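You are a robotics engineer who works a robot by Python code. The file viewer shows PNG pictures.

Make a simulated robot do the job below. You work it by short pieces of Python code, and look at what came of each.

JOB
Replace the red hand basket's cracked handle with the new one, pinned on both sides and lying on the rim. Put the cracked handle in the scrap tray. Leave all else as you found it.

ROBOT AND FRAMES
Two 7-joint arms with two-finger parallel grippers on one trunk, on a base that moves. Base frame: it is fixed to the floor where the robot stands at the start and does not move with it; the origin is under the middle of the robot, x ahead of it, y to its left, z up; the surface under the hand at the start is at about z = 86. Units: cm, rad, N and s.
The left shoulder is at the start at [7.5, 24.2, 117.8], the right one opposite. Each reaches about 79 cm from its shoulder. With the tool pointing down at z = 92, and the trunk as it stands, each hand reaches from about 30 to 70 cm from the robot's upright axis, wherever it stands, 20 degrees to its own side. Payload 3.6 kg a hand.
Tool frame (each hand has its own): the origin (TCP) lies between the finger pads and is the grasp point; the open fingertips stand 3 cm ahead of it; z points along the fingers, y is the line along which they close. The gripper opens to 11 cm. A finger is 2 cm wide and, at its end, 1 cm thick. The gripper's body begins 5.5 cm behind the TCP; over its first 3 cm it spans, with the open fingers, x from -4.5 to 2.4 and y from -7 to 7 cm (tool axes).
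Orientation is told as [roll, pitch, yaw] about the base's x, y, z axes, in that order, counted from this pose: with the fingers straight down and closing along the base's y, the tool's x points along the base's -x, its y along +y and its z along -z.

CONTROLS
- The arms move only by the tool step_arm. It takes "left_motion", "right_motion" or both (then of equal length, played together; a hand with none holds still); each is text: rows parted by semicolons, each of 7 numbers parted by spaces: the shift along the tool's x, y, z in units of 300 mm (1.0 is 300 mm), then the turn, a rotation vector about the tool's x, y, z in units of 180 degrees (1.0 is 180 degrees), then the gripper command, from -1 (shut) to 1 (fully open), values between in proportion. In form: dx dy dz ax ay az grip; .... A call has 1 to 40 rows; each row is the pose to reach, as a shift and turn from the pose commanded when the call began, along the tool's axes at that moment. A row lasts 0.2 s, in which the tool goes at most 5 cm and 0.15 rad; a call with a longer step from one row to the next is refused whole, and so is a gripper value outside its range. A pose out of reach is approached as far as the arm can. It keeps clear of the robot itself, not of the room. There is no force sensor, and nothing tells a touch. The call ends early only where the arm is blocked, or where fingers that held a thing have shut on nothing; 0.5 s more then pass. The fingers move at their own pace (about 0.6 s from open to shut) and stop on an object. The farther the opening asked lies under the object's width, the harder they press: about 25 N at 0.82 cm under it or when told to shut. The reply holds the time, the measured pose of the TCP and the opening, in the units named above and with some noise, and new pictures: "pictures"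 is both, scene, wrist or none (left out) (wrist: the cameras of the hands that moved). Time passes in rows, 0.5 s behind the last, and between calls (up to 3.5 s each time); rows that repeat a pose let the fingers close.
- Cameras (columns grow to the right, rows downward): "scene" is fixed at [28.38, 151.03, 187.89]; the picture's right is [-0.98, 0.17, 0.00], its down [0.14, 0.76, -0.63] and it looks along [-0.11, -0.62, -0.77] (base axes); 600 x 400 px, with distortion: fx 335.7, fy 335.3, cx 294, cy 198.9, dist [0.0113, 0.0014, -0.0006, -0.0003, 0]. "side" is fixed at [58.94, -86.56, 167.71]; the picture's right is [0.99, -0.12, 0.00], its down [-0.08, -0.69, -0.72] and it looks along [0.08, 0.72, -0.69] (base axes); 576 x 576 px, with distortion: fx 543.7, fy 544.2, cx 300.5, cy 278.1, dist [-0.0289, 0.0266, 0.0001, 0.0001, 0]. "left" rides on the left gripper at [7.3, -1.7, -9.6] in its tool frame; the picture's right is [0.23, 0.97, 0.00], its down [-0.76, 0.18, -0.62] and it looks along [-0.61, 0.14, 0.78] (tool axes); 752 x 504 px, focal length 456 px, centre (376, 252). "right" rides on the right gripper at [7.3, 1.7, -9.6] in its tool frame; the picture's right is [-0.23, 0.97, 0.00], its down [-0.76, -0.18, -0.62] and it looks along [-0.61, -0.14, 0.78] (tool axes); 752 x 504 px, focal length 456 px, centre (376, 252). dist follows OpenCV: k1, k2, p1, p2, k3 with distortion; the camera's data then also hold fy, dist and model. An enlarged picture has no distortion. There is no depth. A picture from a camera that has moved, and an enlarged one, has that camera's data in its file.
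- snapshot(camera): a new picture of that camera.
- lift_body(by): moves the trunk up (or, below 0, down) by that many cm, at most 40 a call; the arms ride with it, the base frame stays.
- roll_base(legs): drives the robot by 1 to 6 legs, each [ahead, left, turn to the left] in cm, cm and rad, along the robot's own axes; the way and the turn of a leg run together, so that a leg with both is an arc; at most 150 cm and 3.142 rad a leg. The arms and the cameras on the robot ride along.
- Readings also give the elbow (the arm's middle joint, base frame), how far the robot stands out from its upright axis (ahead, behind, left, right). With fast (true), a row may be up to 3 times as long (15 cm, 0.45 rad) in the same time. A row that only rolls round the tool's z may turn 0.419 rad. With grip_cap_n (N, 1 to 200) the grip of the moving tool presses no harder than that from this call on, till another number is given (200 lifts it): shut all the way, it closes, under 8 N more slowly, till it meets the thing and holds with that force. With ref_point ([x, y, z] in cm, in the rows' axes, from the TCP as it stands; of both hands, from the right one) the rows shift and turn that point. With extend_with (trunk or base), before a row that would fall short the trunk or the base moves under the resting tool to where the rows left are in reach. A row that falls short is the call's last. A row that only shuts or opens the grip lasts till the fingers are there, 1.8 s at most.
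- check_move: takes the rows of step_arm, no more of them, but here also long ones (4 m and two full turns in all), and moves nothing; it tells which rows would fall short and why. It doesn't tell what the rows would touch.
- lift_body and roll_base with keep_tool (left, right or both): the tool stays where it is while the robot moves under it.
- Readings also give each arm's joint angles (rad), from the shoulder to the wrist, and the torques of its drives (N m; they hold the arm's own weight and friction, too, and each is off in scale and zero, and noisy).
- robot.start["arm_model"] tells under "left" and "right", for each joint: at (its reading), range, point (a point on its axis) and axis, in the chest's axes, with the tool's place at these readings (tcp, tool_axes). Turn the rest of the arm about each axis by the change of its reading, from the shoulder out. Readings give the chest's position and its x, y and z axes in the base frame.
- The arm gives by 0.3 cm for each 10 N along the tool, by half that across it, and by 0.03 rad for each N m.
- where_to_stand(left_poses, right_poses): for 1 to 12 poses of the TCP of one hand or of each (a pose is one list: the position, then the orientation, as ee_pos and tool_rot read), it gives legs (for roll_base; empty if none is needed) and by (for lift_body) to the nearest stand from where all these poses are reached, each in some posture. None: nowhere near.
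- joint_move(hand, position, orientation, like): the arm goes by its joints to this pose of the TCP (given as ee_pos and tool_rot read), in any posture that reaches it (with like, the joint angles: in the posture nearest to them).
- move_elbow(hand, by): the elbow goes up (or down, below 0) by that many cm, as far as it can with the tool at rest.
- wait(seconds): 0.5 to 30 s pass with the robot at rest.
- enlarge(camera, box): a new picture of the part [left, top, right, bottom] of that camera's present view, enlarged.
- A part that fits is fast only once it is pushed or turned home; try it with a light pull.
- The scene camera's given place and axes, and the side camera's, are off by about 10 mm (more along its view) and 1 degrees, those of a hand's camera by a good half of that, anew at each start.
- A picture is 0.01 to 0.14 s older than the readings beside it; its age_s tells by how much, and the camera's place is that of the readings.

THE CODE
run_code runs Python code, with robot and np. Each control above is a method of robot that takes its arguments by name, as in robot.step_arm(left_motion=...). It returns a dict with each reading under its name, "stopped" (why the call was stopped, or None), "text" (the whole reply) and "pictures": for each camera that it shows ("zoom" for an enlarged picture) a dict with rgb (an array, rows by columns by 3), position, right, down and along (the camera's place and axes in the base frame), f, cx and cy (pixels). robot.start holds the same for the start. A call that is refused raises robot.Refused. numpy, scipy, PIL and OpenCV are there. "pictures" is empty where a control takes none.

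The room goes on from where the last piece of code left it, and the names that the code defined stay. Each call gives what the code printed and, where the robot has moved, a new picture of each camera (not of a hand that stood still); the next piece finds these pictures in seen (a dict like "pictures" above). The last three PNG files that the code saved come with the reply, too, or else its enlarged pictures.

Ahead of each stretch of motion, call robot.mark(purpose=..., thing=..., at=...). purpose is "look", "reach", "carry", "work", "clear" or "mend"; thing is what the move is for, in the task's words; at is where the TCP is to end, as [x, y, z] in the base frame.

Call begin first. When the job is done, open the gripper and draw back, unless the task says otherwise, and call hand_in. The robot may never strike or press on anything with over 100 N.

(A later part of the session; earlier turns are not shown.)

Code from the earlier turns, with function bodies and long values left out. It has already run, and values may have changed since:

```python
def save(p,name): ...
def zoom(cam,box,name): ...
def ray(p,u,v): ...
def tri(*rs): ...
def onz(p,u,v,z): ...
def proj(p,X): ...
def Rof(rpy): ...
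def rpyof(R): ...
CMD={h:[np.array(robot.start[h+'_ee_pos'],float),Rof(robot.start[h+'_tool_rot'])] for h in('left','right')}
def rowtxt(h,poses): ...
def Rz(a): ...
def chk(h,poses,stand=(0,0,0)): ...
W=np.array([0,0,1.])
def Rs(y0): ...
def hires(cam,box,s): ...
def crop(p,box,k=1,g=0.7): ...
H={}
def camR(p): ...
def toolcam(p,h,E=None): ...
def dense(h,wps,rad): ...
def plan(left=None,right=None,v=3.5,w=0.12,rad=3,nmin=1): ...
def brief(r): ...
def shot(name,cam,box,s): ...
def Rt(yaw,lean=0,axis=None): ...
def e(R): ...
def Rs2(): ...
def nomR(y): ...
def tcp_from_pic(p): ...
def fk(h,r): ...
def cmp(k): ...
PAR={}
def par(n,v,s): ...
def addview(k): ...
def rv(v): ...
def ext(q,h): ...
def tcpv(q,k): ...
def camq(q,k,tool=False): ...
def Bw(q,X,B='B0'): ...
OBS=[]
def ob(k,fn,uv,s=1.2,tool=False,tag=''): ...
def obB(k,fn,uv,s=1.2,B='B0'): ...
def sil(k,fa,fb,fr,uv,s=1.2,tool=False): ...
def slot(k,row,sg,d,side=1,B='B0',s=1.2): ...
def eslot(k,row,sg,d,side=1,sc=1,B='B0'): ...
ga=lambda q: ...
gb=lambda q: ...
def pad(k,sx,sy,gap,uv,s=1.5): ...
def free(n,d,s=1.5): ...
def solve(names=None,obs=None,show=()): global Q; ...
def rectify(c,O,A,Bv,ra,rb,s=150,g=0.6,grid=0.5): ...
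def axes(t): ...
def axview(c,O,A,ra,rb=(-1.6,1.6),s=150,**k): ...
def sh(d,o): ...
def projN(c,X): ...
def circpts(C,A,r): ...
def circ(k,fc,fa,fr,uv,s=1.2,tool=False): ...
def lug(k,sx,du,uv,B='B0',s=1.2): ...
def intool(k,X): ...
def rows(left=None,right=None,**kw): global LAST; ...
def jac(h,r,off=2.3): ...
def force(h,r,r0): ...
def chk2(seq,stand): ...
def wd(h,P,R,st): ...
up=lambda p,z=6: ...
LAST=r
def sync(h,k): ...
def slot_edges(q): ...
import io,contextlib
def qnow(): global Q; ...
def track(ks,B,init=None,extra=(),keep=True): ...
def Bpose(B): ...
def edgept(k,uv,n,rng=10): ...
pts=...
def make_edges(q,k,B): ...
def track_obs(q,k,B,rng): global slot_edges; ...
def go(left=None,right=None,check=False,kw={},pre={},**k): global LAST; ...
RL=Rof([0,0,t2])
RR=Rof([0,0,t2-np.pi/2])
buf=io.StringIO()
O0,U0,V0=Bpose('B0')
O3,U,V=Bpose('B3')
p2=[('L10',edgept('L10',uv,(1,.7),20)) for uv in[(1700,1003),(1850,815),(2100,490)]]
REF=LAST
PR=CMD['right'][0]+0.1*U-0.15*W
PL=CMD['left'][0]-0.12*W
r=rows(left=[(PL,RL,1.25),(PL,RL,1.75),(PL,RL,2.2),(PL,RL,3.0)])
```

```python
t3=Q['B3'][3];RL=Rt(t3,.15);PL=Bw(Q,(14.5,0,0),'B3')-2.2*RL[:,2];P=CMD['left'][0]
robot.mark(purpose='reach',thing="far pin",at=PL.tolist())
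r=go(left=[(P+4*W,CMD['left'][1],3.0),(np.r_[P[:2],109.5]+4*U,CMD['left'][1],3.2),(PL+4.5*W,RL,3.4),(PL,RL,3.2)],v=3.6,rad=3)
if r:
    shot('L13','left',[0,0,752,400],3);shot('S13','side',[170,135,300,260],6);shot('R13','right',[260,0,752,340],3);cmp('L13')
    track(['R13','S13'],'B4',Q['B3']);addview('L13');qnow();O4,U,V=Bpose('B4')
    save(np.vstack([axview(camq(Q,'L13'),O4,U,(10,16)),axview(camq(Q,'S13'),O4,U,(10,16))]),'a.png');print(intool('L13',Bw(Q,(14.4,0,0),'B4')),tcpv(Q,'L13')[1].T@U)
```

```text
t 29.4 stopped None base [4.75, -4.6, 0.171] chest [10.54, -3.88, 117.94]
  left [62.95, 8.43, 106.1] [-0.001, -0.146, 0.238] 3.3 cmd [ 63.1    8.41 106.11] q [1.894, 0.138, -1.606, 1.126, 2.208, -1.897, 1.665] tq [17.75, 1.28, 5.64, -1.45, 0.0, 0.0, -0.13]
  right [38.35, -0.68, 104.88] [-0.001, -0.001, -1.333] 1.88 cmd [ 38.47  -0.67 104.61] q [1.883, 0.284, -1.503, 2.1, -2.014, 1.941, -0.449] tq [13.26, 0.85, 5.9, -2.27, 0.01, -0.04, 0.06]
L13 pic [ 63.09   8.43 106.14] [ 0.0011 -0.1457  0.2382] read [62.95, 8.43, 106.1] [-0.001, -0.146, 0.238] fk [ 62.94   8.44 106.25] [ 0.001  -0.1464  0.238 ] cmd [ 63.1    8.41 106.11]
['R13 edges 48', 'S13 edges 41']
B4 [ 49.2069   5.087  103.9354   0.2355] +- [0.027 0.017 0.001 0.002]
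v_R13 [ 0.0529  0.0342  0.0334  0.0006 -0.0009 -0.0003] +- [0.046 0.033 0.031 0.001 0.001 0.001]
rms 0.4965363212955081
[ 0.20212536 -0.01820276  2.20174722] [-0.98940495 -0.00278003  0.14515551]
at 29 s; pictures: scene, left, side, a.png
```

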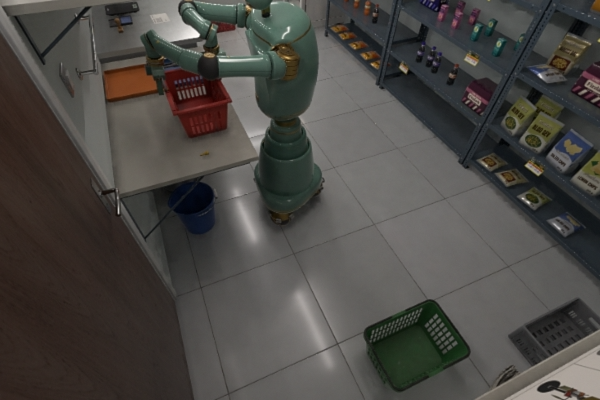

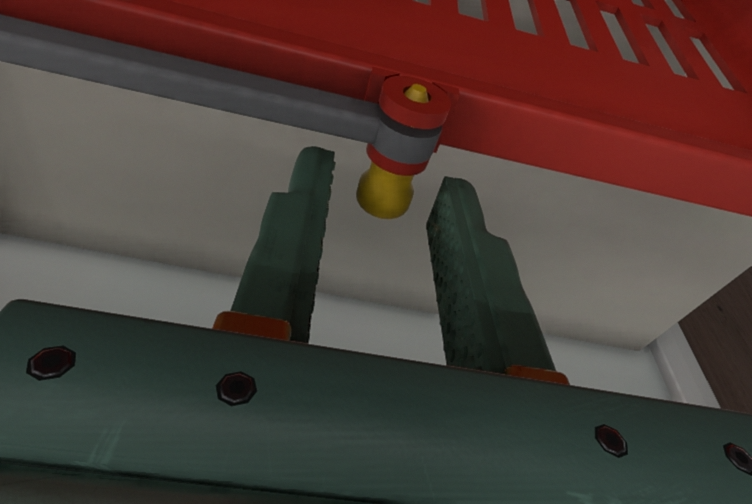

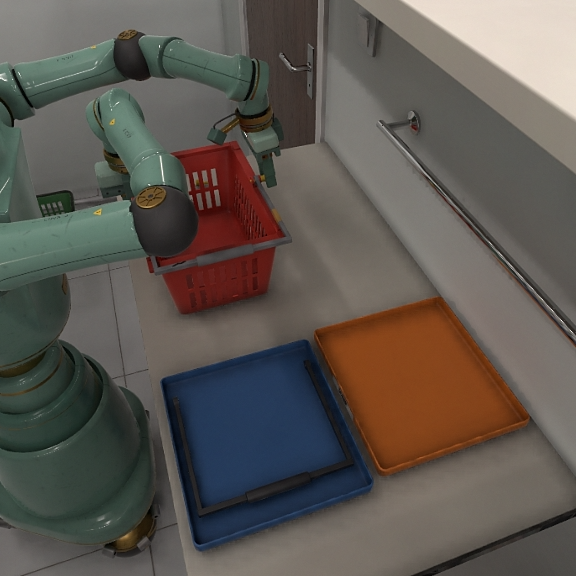

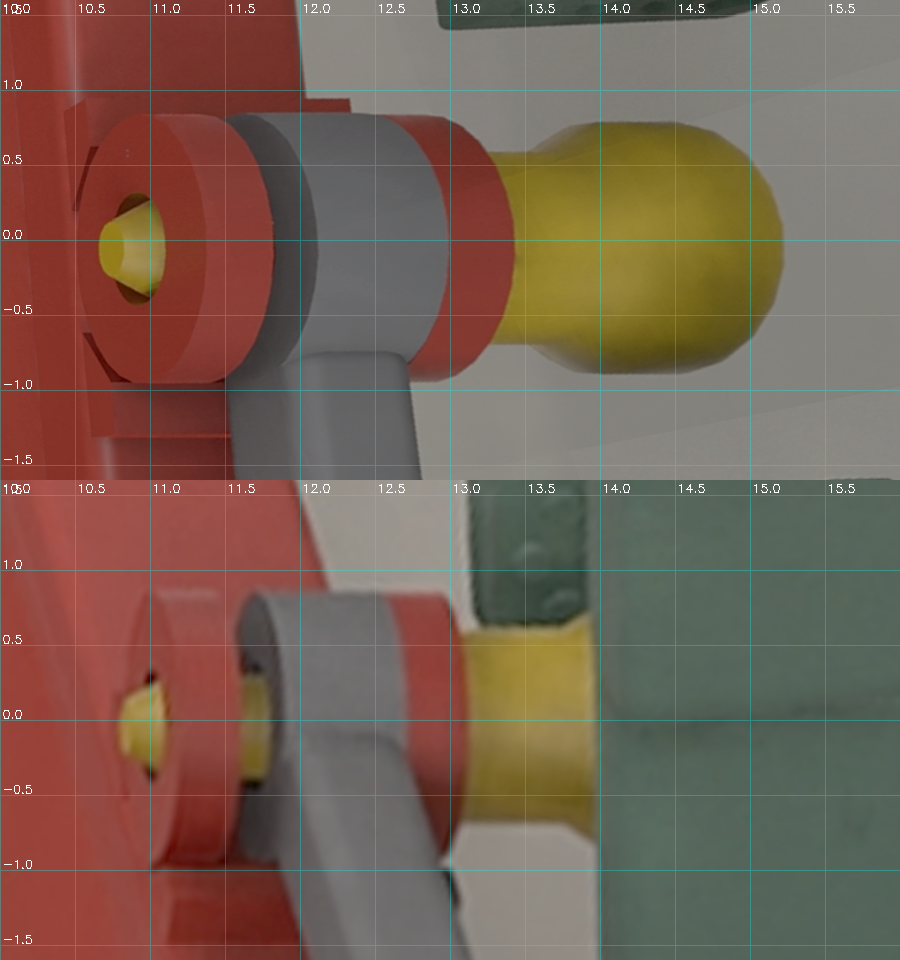

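```python
REF=LAST;PL=CMD['left'][0]-0.07*V;RL=CMD['left'][1]
r=rows(left=[(PL,RL,2.4),(PL,RL,0)]);print([force(h,r,REF) for h in CMD]);HOME_F=[PL.copy(),RL.copy()]
shot('L14','left',[260,30,500,270],3)
if 1.3<r['left_finger_gap']<1.8:
    robot.mark(purpose='work',thing="far pin",at=(PL+3.2*U).tolist())
    r=go(left=[(PL+3.2*U,RL,0)],v=0.4);print([force(h,r,REF) for h in CMD])
    shot('L15','left',[0,0,752,330],3);shot('S15','side',[140,135,310,290],6);shot('R15','right',[260,0,752,340],3)
    track(['R15','S15'],'B5',Q['B4']+np.r_[.2*U,0]);addview('L15');qnow();O5,U,V=Bpose('B5')
    save(np.vstack([axview(camq(Q,'L15'),O5,U,(10,18),s=120),axview(camq(Q,'S15'),O5,U,(10,18),s=120)]),'a.png')
```

```text
t 30.4 stopped None base [4.75, -4.59, 0.171] chest [10.54, -3.88, 117.94]
  left [62.94, 8.39, 106.12] [0.0, -0.152, 0.236] 1.52 cmd [ 63.12   8.35 106.11] q [1.894, 0.143, -1.606, 1.138, 2.197, -1.888, 1.669] tq [17.17, -0.48, 5.27, -1.54, 0.05, 0.18, -0.17]
  right [38.35, -0.68, 104.88] [-0.001, -0.001, -1.333] 1.88 cmd [ 38.47  -0.67 104.61] q [1.883, 0.284, -1.503, 2.1, -2.014, 1.941, -0.449] tq [12.73, 1.34, 5.73, -1.78, -0.04, -0.07, 0.07]
[array([ 1.54, -2.91, -1.72,  0.33,  0.12,  0.01]), array([-0.7 , -1.13, -1.22,  0.25, -0.17, -0.  ])]
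t 32.6 stopped None base [4.74, -4.59, 0.171] chest [10.57, -3.87, 117.94]
  left [66.11, 9.08, 106.16] [-0.001, -0.148, 0.236] 1.52 cmd [ 66.23   9.09 106.11] q [1.868, 0.054, -1.58, 0.901, 2.178, -1.902, 1.525] tq [18.08, 1.2, 4.34, -1.09, -0.18, 0.2, -0.18]
  right [38.4, -0.63, 104.88] [0.002, 0.001, -1.335] 1.88 cmd [ 38.47  -0.67 104.61] q [1.883, 0.283, -1.503, 2.1, -2.016, 1.941, -0.443] tq [12.71, 1.28, 5.94, -2.12, 0.32, 0.07, -0.03]
[array([ 0.98, -0.87, -2.07,  0.08, -0.23, -0.03]), array([-0.37, -1.1 ,  0.21,  0.17,  0.21,  0.08])]
['R15 edges 48', 'S15 edges 40']
B5 [ 49.2751   5.1194 103.9354   0.2326] +- [0.027 0.017 0.001 0.002]
v_R15 [ 0.0527  0.0476  0.0342  0.0006 -0.0009 -0.0002] +- [0.046 0.033 0.031 0.001 0.001 0.001]
rms 0.49844995379612805
at 33 s; pictures: scene, left, side, a.png
```

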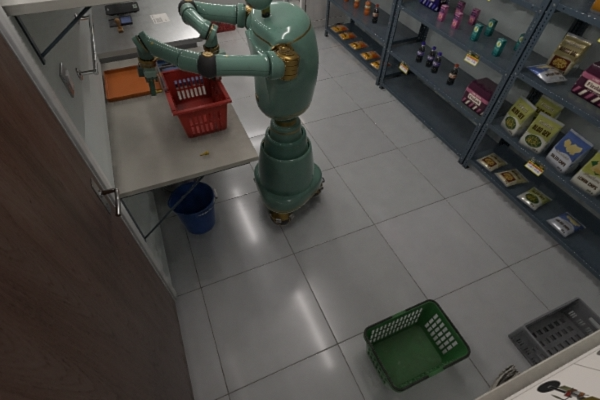

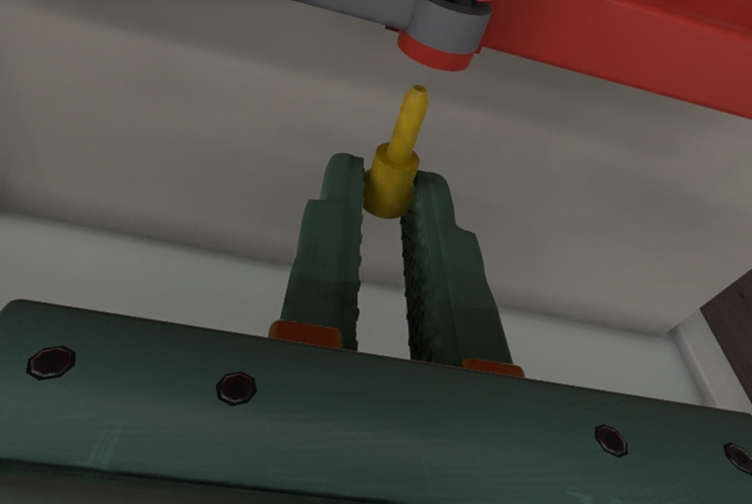

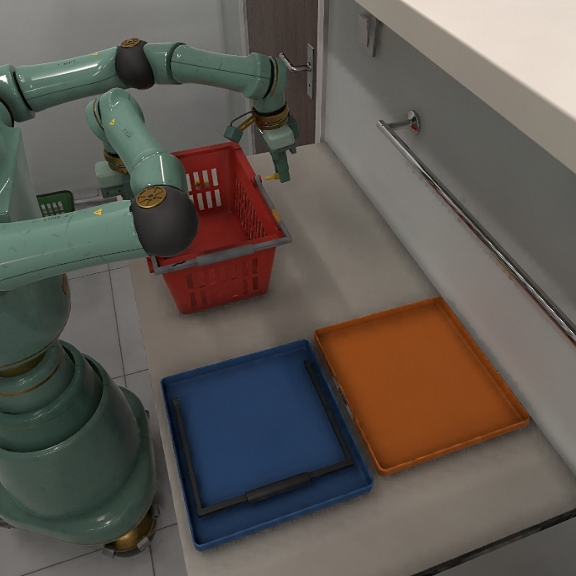

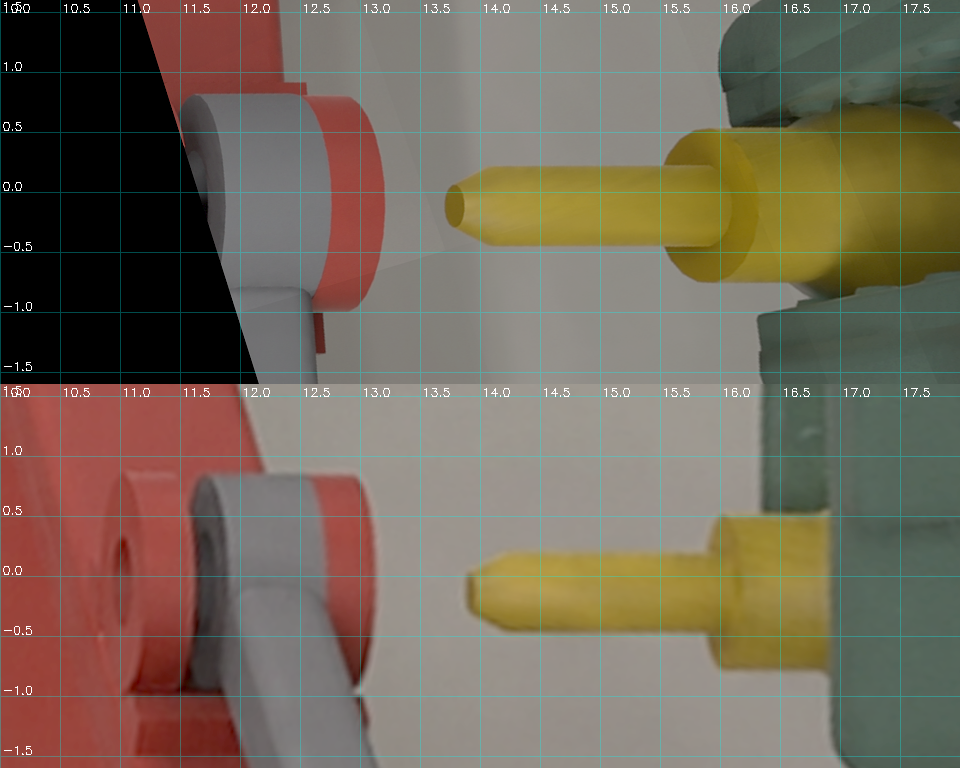

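```python
Ut,Vt=axes(0.22);TC=np.array([86,-31.7,88.4])
a=rectify(camq(Q,'S0t'),TC,Ut,Vt,(-17,17),(-18,18),24,grid=2);b=rectify(camq(Q,'R5'),TC,Ut,Vt,(-17,17),(-18,18),24,grid=2)
save(np.hstack([a,b]),'a.png')
NC=np.array([57.3,-39.6,87.2])
a=rectify(camq(Q,'S0t'),NC,Ut,Vt,(-16,16),(-16,13),27,grid=2,g=.5);b=rectify(camq(Q,'R0'),NC,Ut,Vt,(-16,16),(-16,13),27,grid=2,g=.5)
save(np.hstack([a,b]),'b.png')
```

```text
at 33 s; pictures: a.png, b.png
```

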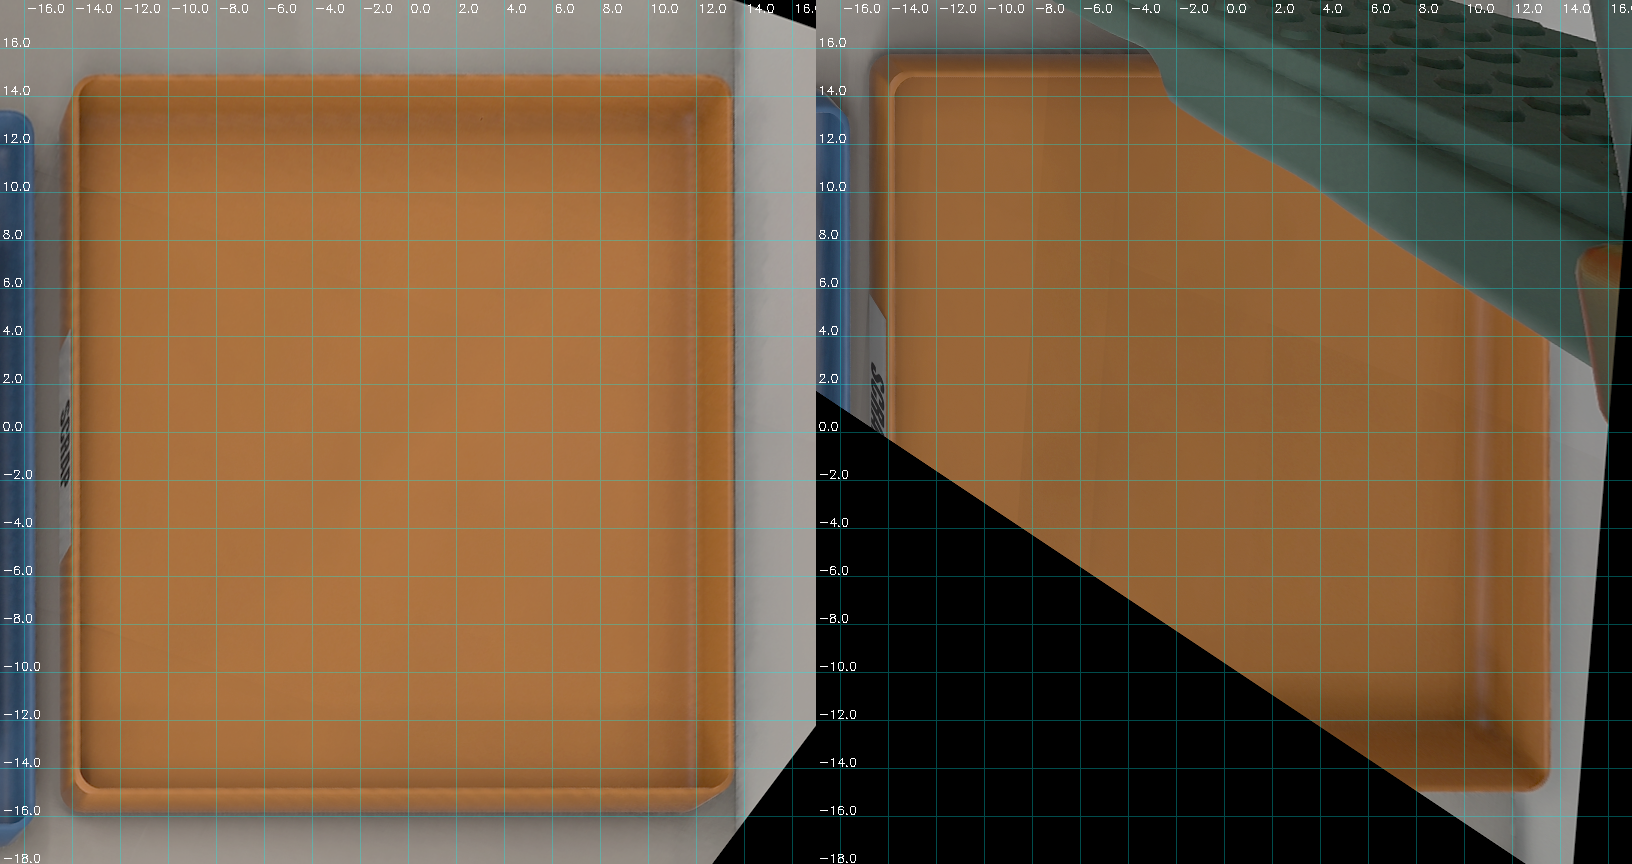

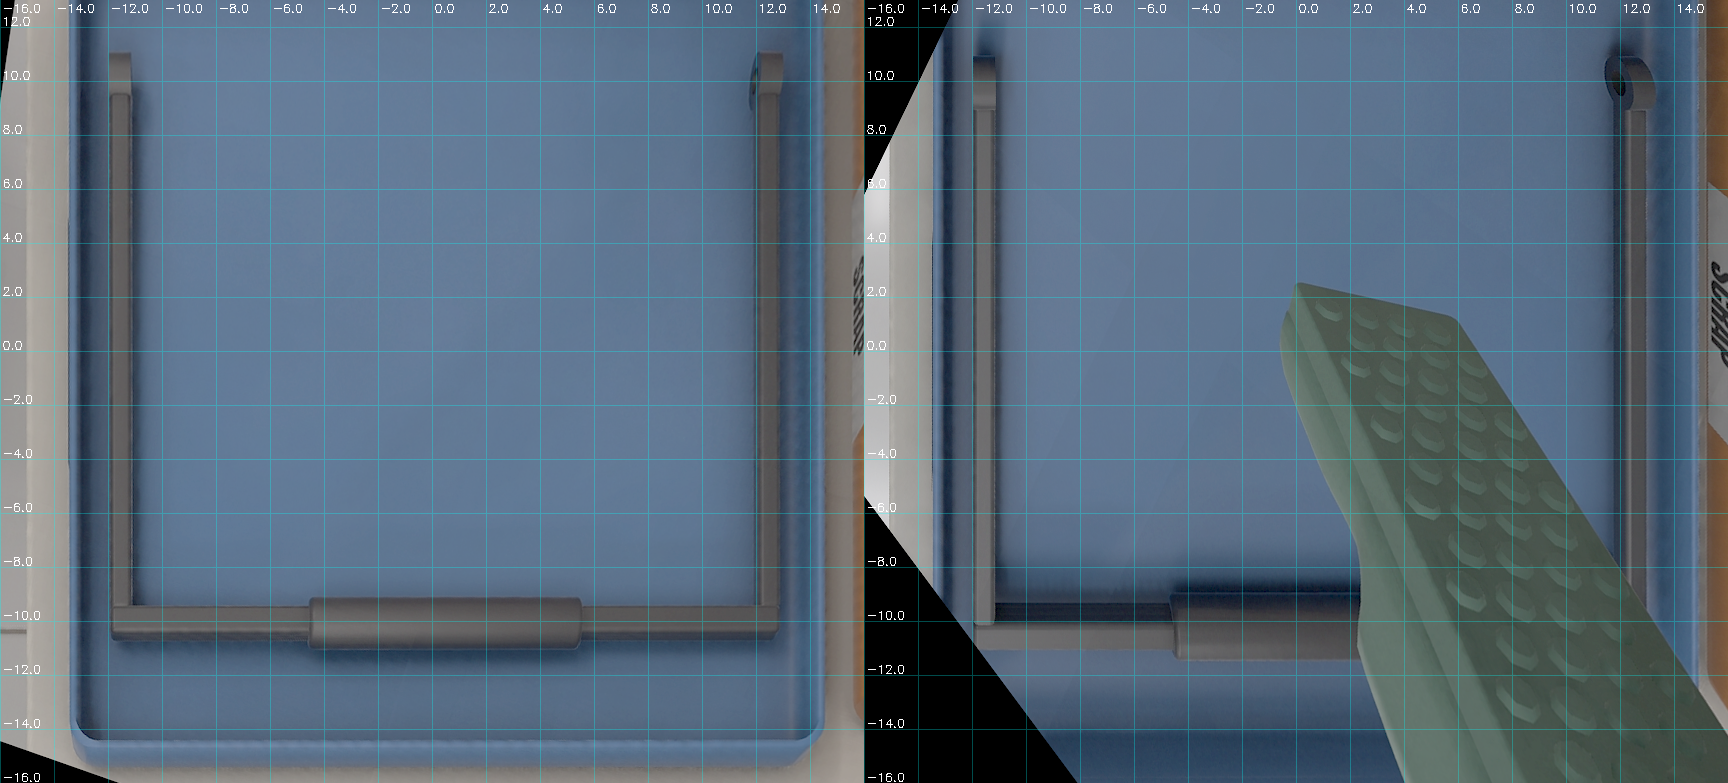

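```python
t5=Q['B5'][3];Rg=rv(0.19*U)@Rof([0,0,t5]);G=Bw(Q,(0.1,-20.02,-0.05),'B5');PR=G-2.4*Rg[:,2]-0.2*W;P,R=CMD['right']
robot.mark(purpose='reach',thing="cracked handle",at=PR.tolist())
r=go(right=[(P+4.8*W,R,3.5),(PR-4*Rg[:,2],Rg,3.4),(PR,Rg,3.1)],pre={'right':(1,3.5)},v=2.5,w=0.14,rad=1.6)
if r:
    shot('R16','right',[200,0,752,340],3);shot('S16','side',[140,135,310,290],6);track(['R16','S16'],'B6',Q['B5']);cmp('R16')
    save(np.vstack([axview(camq(Q,'R16',True),np.array([0,0,2.4]),np.array([-1.,0,0]),(-7,7),(-2,2),s=70,grid=1),rectify(camq(Q,'S16'),G,U,V,(-7,7),(-2,3),70,grid=1)]),'a.png')
```

```text
t 37.1 stopped None base [4.75, -4.6, 0.171] chest [10.55, -3.88, 117.94]
  left [66.08, 9.09, 106.17] [-0.001, -0.148, 0.238] 1.52 cmd [ 66.23   9.09 106.11] q [1.868, 0.056, -1.58, 0.901, 2.178, -1.902, 1.525] tq [18.07, 0.7, 4.59, -1.15, -0.12, 0.1, -0.24]
  right [54.02, -14.86, 106.04] [0.19, 0.0, 0.233] 3.18 cmd [ 54.09 -14.78 106.04] q [1.976, 0.829, -1.662, 1.887, -1.812, 1.744, -2.693] tq [14.18, 0.13, 6.79, -2.22, -0.06, -0.15, 0.08]
['R16 edges 78', 'S16 edges 9']
B6 [ 49.2634   5.1318 103.9354   0.2329] +- [0.027 0.025 0.001 0.002]
v_R16 [ 0.0046 -0.006   0.0201 -0.0002 -0.0004 -0.0001] +- [0.039 0.032 0.039 0.001 0.001 0.001]
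rms 0.5098674149643533
R16 pic [ 53.99 -14.77 106.15] [0.1909 0.0011 0.2315] read [54.02, -14.86, 106.04] [0.19, 0.0, 0.233] fk [ 53.93 -14.81 106.14] [0.1906 0.0011 0.2323] cmd [ 54.09 -14.78 106.04]
at 37 s; pictures: scene, right, side, a.png
```

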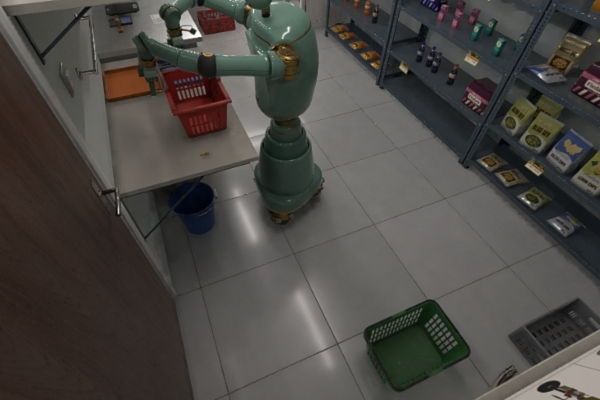

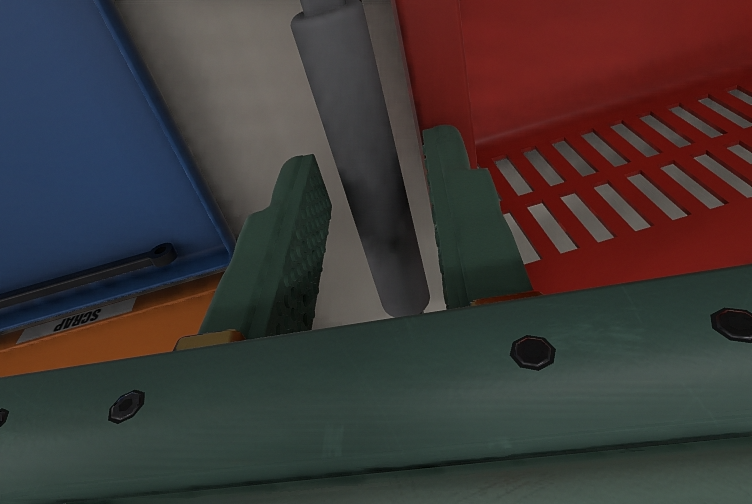

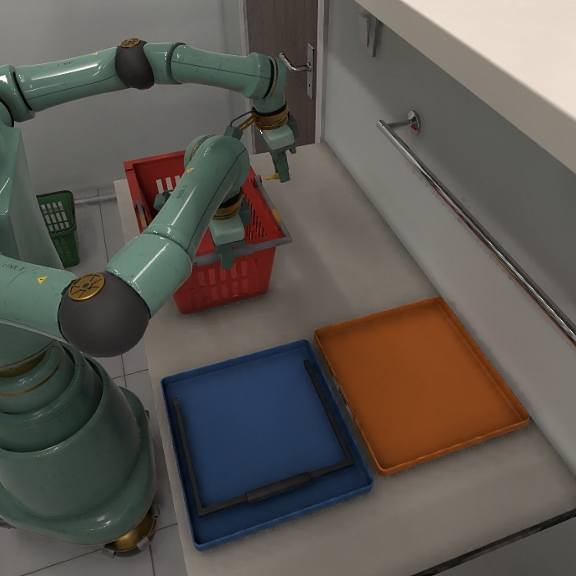

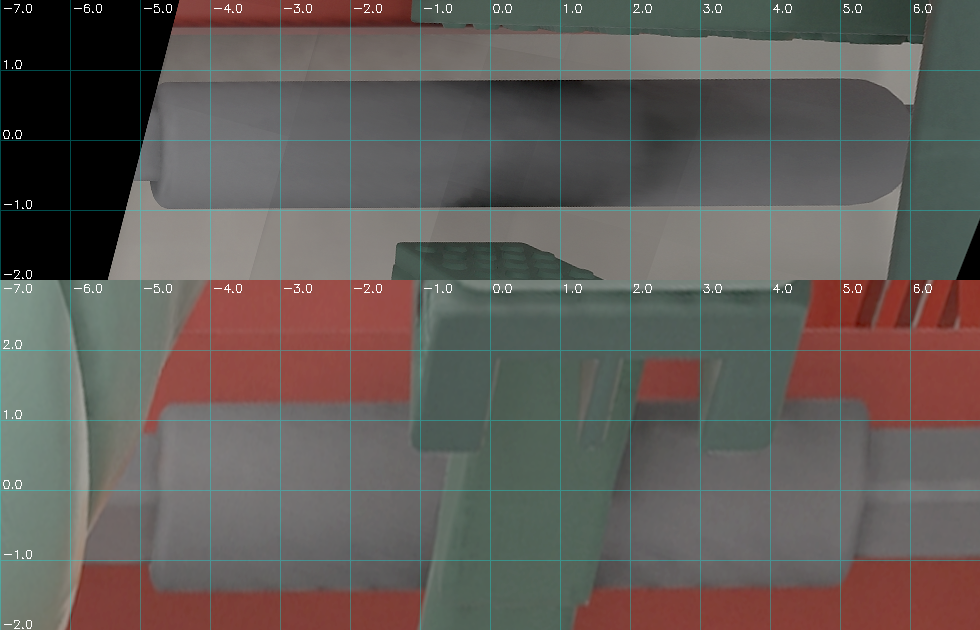

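```python
P,R=CMD['right'];r=rows(right=[(P,R,0)])
Rs_=Rz(0.22-t5-np.pi/2)@Rg;GS=np.r_[(TC-9.2*Ut)[:2],87.3];PS=GS-2.4*Rs_[:,2]
if r['right_finger_gap']>1.4:
    robot.mark(purpose='carry',thing="cracked handle, to the scrap tray",at=PS.tolist())
    r=go(right=[(P+3.2*W,R,0)],v=1.0)
    shot('S17','side',[130,150,310,280],4);shot('C17','scene',[150,40,240,110],6)
    save(np.vstack([axview(camq(Q,'S17'),O5+3.2*W,U,(10,16),(-3,1.5),s=100)]),'a.png');save(crop(H['S17'],[0,0,720,520]),'b.png')
```

```text
t 37.6 stopped None base [4.75, -4.6, 0.171] chest [10.55, -3.89, 117.94]
  left [66.08, 9.08, 106.17] [-0.001, -0.148, 0.238] 1.52 cmd [ 66.23   9.09 106.11] q [1.868, 0.056, -1.58, 0.901, 2.178, -1.902, 1.525] tq [18.0, 0.78, 4.73, -1.28, -0.14, 0.11, -0.18]
  right [53.97, -14.71, 106.14] [0.19, 0.002, 0.232] 1.69 cmd [ 54.09 -14.78 106.04] q [1.974, 0.829, -1.662, 1.888, -1.813, 1.742, -2.691] tq [14.66, -0.97, 6.98, -2.22, -0.01, -0.08, 0.1]
t 38.7 stopped None base [4.75, -4.59, 0.171] chest [10.55, -3.89, 117.94]
  left [66.09, 9.09, 106.17] [-0.001, -0.148, 0.238] 1.52 cmd [ 66.23   9.09 106.11] q [1.868, 0.056, -1.58, 0.901, 2.178, -1.902, 1.525] tq [18.19, 0.6, 4.52, -1.41, -0.03, 0.08, -0.21]
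  right [54.13, -14.78, 109.34] [0.19, 0.0, 0.233] 1.69 cmd [ 54.09 -14.78 109.24] q [2.04, 0.817, -1.644, 1.854, -1.784, 1.815, -2.733] tq [14.79, -1.5, 6.36, -3.34, 0.02, -0.05, -0.04]
at 39 s; pictures: scene, right, side, a.png, b.png
```

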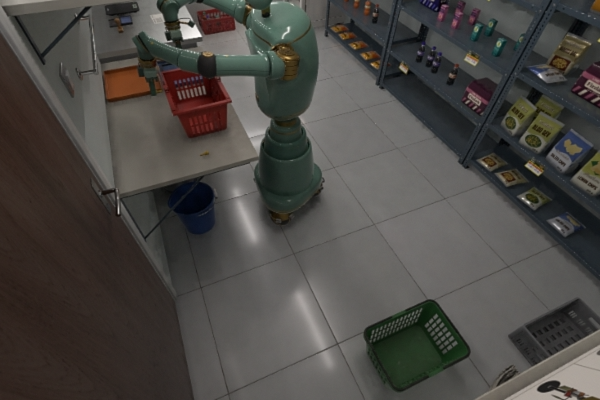

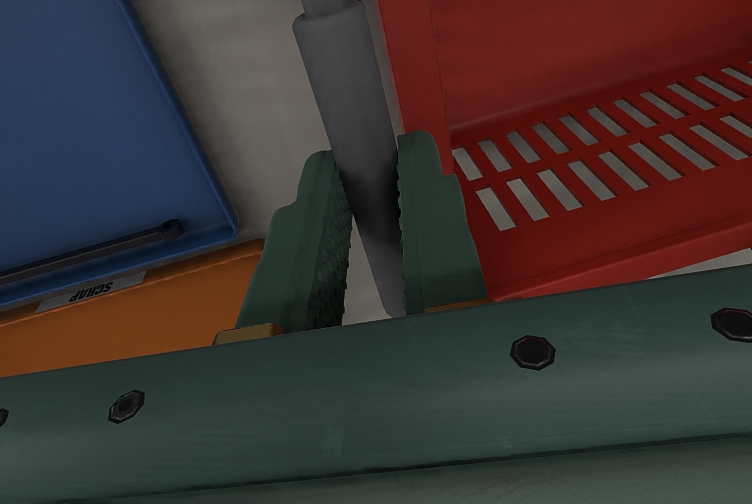

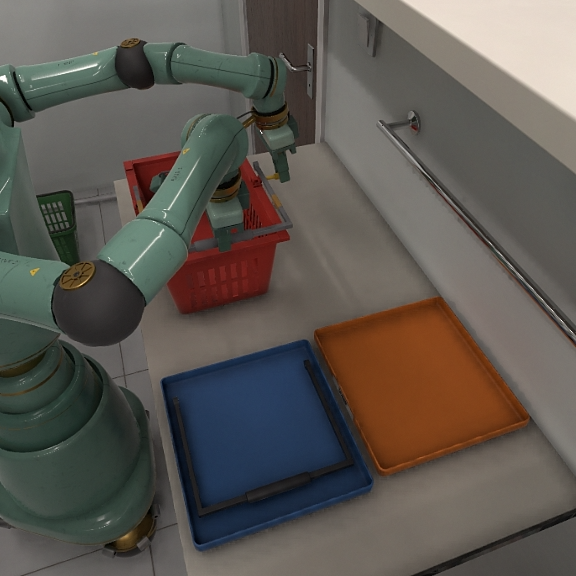

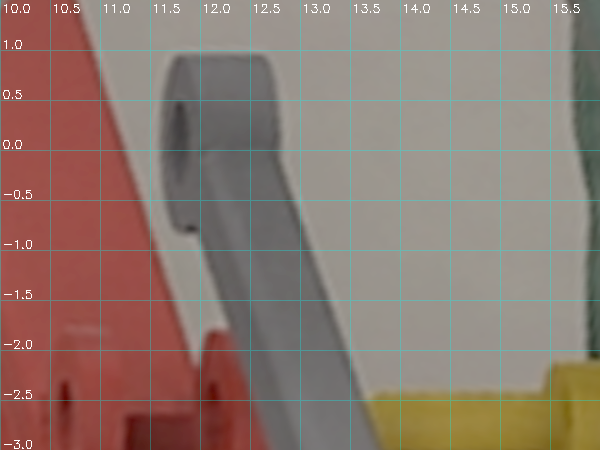

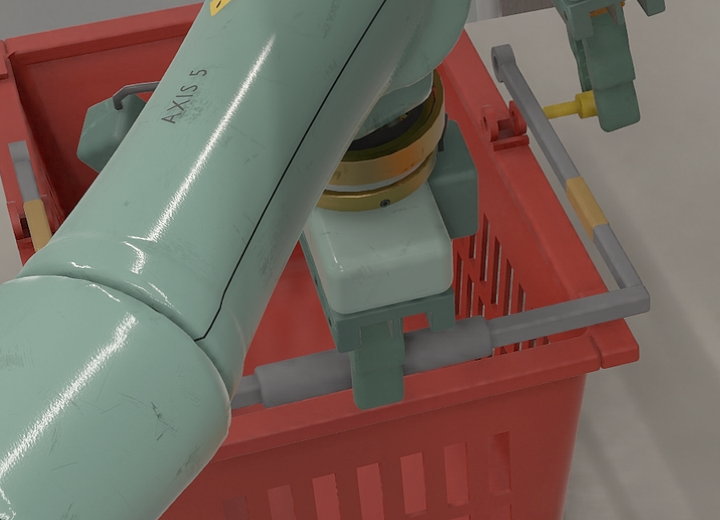

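```python
P,R=CMD['right'];A=P-5*V;dpsi=0.22-t5-np.pi/2
def wp(t,z): return (np.r_[(A+(PS-A)*t)[:2],z],Rz(dpsi*t)@Rg,0)
wps=[(A,R,0),wp(.62,P[2]-.5),wp(1,PS[2]+7),wp(1,PS[2]+2.8)]
pl=plan(right=wps,v=2.8,w=0.1,rad=3)['right']
hp=np.array([[u,v,0] for u in(-12,12) for v in np.linspace(0,20.9,8)]);mn=9;mp=99
for Pp,Rp_,g in pl:
    X=(Pp+2.4*Rp_[:,2]+(hp@Rz(t5).T)@(Rp_@Rg.T).T-O5)@Rz(t5);m=(abs(X[:,0])<14.5)&(X[:,1]>-19.7)
    if m.any(): mn=min(mn,X[m,2].min())
    mp=min(mp,np.linalg.norm(X[:,:2]-[17.5,0],axis=1).min())
print(mn,mp)
r=go(right=wps,v=2.8,w=0.1,rad=3)
if r:
    shot('S18','side',[300,270,545,480],3);save(rectify(camq(Q,'S18'),np.r_[TC[:2],90.1],Ut,Vt,(-17,17),(-18,18),20,grid=2),'a.png')
```

```text
2.335058096497491 5.405524683462648
t 43.9 stopped None base [4.74, -4.6, 0.171] chest [10.56, -3.89, 117.94]
  left [66.1, 9.08, 106.16] [-0.001, -0.148, 0.238] 1.52 cmd [ 66.23   9.09 106.11] q [1.868, 0.056, -1.58, 0.901, 2.178, -1.902, 1.525] tq [18.21, 0.11, 4.88, -1.26, -0.07, 0.11, -0.21]
  right [76.44, -33.71, 92.58] [0.19, -0.002, -1.348] 1.69 cmd [ 76.58 -33.81  92.46] q [1.639, 0.695, -1.648, 0.836, -1.976, 1.47, -1.904] tq [18.83, 2.35, 4.91, -1.72, -0.07, -0.16, 0.01]
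at 44 s; pictures: scene, right, side, a.png
```

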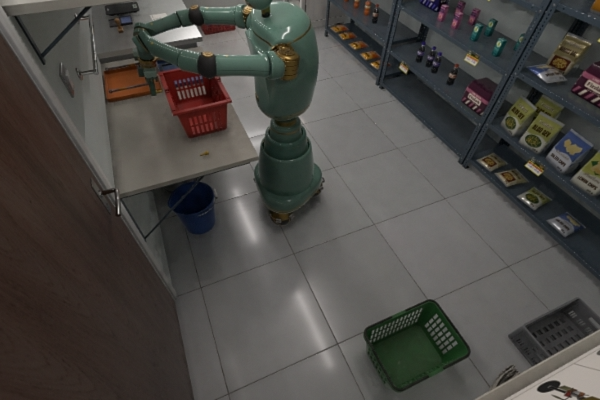

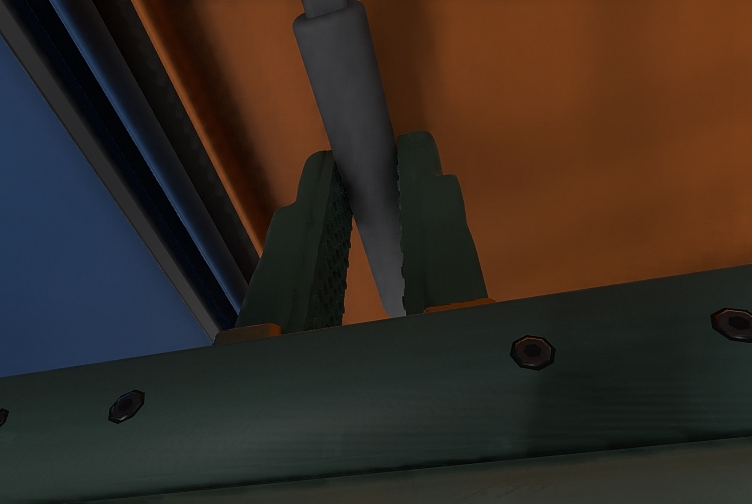

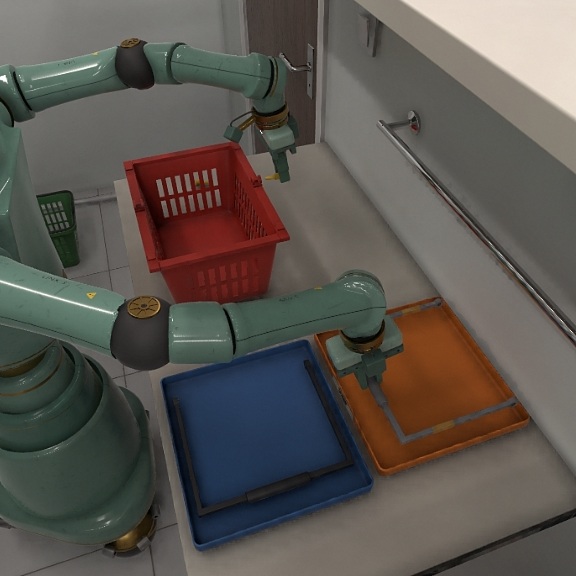

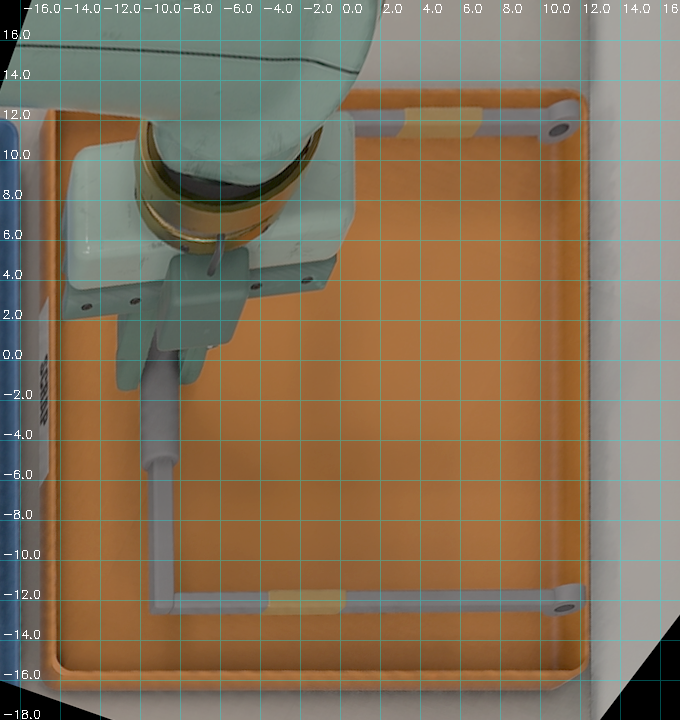

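```python
REF=LAST
r=go(right=[(PS-0.1*W,Rs_,0)],v=1.0)
if r and not r['stopped']:
    print(force('right',r,REF))
    tn=0.2215;Un,Vn=axes(tn);Rn=rv(0.1*Un)@Rof([0,0,tn-np.pi]);GN=NC+0.45*Ut-10.1*Vt;PN=GN-2.45*Rn[:,2]
    P,R=CMD['right']
    robot.mark(purpose='clear',thing="cracked handle",at=(P+4*W).tolist())
    r=rows(right=[(P,R,1.9),(P,R,2.5)])
    robot.mark(purpose='reach',thing="new handle",at=PN.tolist())
    r=go(right=[(P-5*R[:,2],R,2.9),(PN+5*W,Rn,3.0),(PN+0.6*W,Rn,3.0)],v=2.6,w=0.14,rad=1.8)
    if r:
        shot('R19','right',[0,0,752,400],3);shot('S19','side',[150,335,380,550],4);cmp('R19')
        save(np.vstack([axview(camq(Q,'R19',True),np.array([0,0,3.1]),np.array([-1.,0,0]),(-7,7),(-2,2),s=70,grid=1,g=.45),rectify(camq(Q,'S19'),GN,Un,Vn,(-7,7),(-2,3),70,grid=1,g=.45)]),'a.png')
        print(intool('R19',GN))
```

```text
t 45.0 stopped None base [4.74, -4.6, 0.171] chest [10.55, -3.89, 117.94]
  left [66.08, 9.08, 106.18] [-0.001, -0.15, 0.238] 1.52 cmd [ 66.23   9.09 106.11] q [1.868, 0.056, -1.58, 0.901, 2.178, -1.902, 1.525] tq [18.19, 0.63, 4.48, -0.94, -0.1, 0.08, -0.22]
  right [76.45, -33.86, 89.72] [0.188, -0.001, -1.346] 1.69 cmd [ 76.58 -33.81  89.56] q [1.58, 0.665, -1.634, 0.778, -1.958, 1.412, -1.913] tq [18.9, 2.02, 4.91, -1.64, -0.06, -0.22, -0.04]
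[ 0.44  0.21 -0.14 -0.02  0.03  0.04]
t 45.7 stopped None base [4.74, -4.6, 0.169] chest [10.51, -3.88, 117.94]
  left [66.03, 9.2, 106.13] [-0.001, -0.15, 0.238] 1.52 cmd [ 66.23   9.09 106.11] q [1.868, 0.056, -1.58, 0.901, 2.178, -1.902, 1.525] tq [18.23, 0.99, 4.35, -0.95, -0.06, 0.16, -0.22]
  right [76.56, -33.92, 89.72] [0.188, -0.001, -1.348] 2.51 cmd [ 76.58 -33.81  89.56] q [1.581, 0.665, -1.634, 0.777, -1.958, 1.414, -1.915] tq [17.11, 1.23, 3.9, -1.74, -0.02, -0.16, 0.07]
t 49.6 stopped None base [4.74, -4.6, 0.171] chest [10.56, -3.9, 117.94]
  left [66.07, 9.18, 106.12] [-0.001, -0.15, 0.238] 1.52 cmd [ 66.23   9.09 106.11] q [1.868, 0.056, -1.58, 0.902, 2.178, -1.902, 1.525] tq [18.21, 0.49, 4.66, -1.49, -0.07, 0.09, -0.22]
  right [59.89, -49.71, 90.42] [-0.099, -0.003, -2.921] 2.91 cmd [ 60.   -49.6   90.24] q [1.532, 1.299, -1.597, 1.333, -1.957, 1.623, -0.524] tq [11.59, 4.08, 6.62, -1.88, -0.07, 0.04, -0.01]
R19 pic [ 59.89 -49.85  90.24] [-9.7600e-02 -2.9000e-03 -2.9196e+00] read [59.89, -49.71, 90.42] [-0.099, -0.003, -2.921] fk [ 59.86 -49.82  90.28] [-0.0974 -0.003  -2.9206] cmd [ 60.   -49.6   90.24]
[ 0.16469435 -0.16959213  3.07322368]
at 50 s; pictures: scene, right, side, a.png
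```

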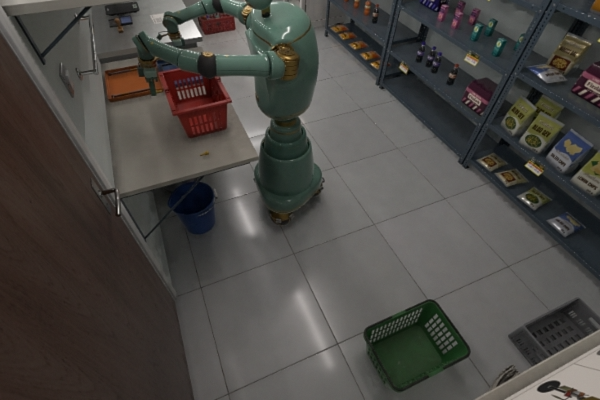

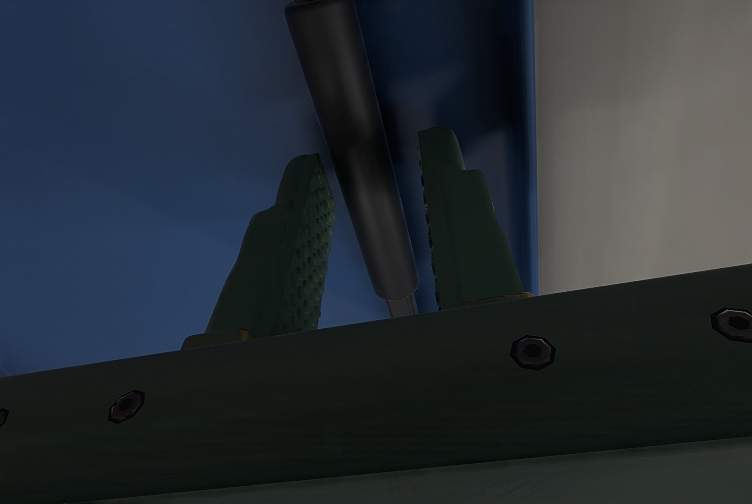

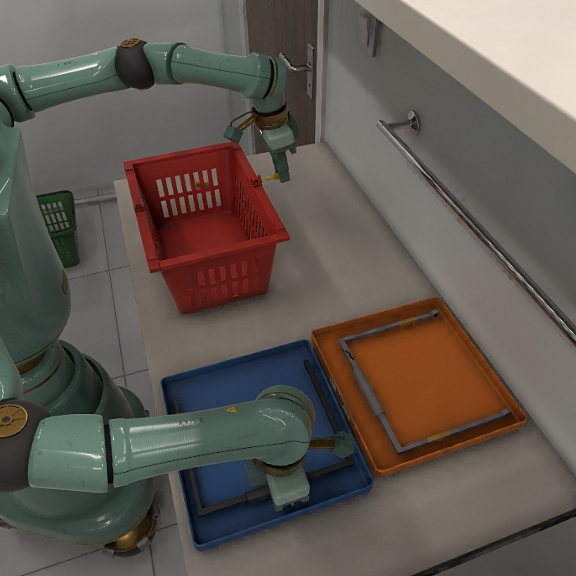

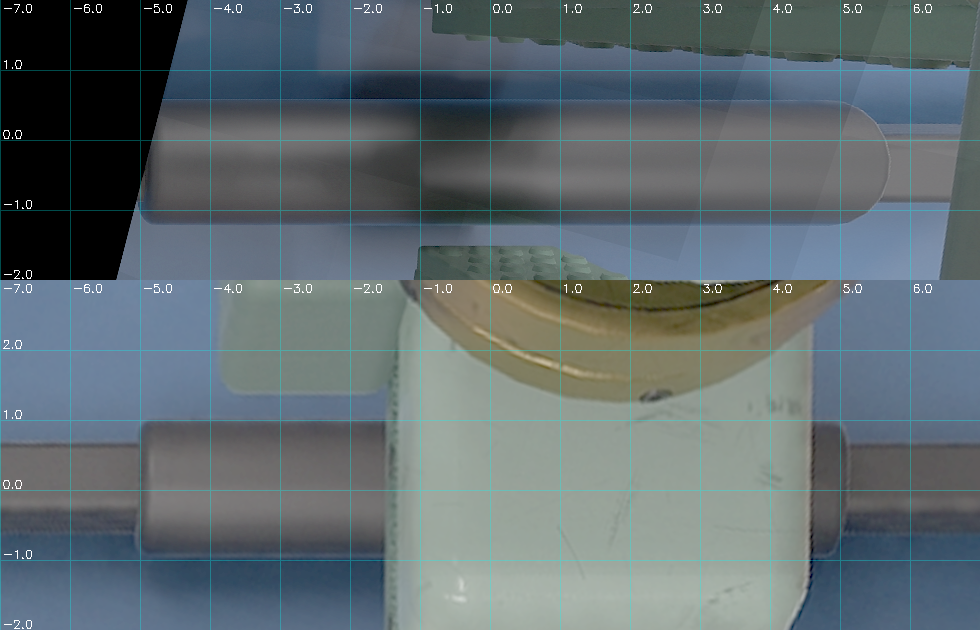

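```python
REF=LAST;P,R=CMD['right'];P2=P+R@np.array([0.15,-0.3,0.66])
r=rows(right=[(P+R@np.array([0.1,-0.25,0.35]),R,2.7),(P2,R,2.35),(P2,R,0)]);print(force('right',r,REF))
shot('R20','right',[250,0,500,340],3);shot('S20','side',[150,335,380,550],4);cmp('R20');GRASP_N=[P2.copy(),R.copy()]
save(np.vstack([axview(camq(Q,'R20',True),np.array([0,0,2.5]),np.array([-1.,0,0]),(-7,7),(-2,2),s=70,grid=1,g=.45),rectify(camq(Q,'S20'),GN,Un,Vn,(-14,14),(-2,22),35,grid=2,g=.45)]),'a.png')
```

```text
t 50.8 stopped None base [4.75, -4.59, 0.171] chest [10.55, -3.91, 117.94]
  left [66.06, 9.18, 106.12] [-0.001, -0.148, 0.238] 1.52 cmd [ 66.23   9.09 106.11] q [1.868, 0.056, -1.58, 0.901, 2.178, -1.902, 1.525] tq [18.17, 0.75, 4.51, -1.05, -0.08, 0.11, -0.2]
  right [60.07, -49.25, 89.72] [-0.097, -0.003, -2.921] 1.71 cmd [ 60.06 -49.21  89.61] q [1.52, 1.286, -1.597, 1.335, -1.955, 1.607, -0.504] tq [12.39, 4.23, 6.76, -1.77, -0.06, -0.01, 0.05]
[-0.01  0.22  0.91 -0.07 -0.06 -0.05]
R20 pic [ 60.08 -49.36  89.72] [-0.0958 -0.0033 -2.9214] read [60.07, -49.25, 89.72] [-0.097, -0.003, -2.921] fk [ 60.04 -49.24  89.72] [-0.0962 -0.0039 -2.9194] cmd [ 60.06 -49.21  89.61]
at 51 s; pictures: scene, right, side, a.png
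```

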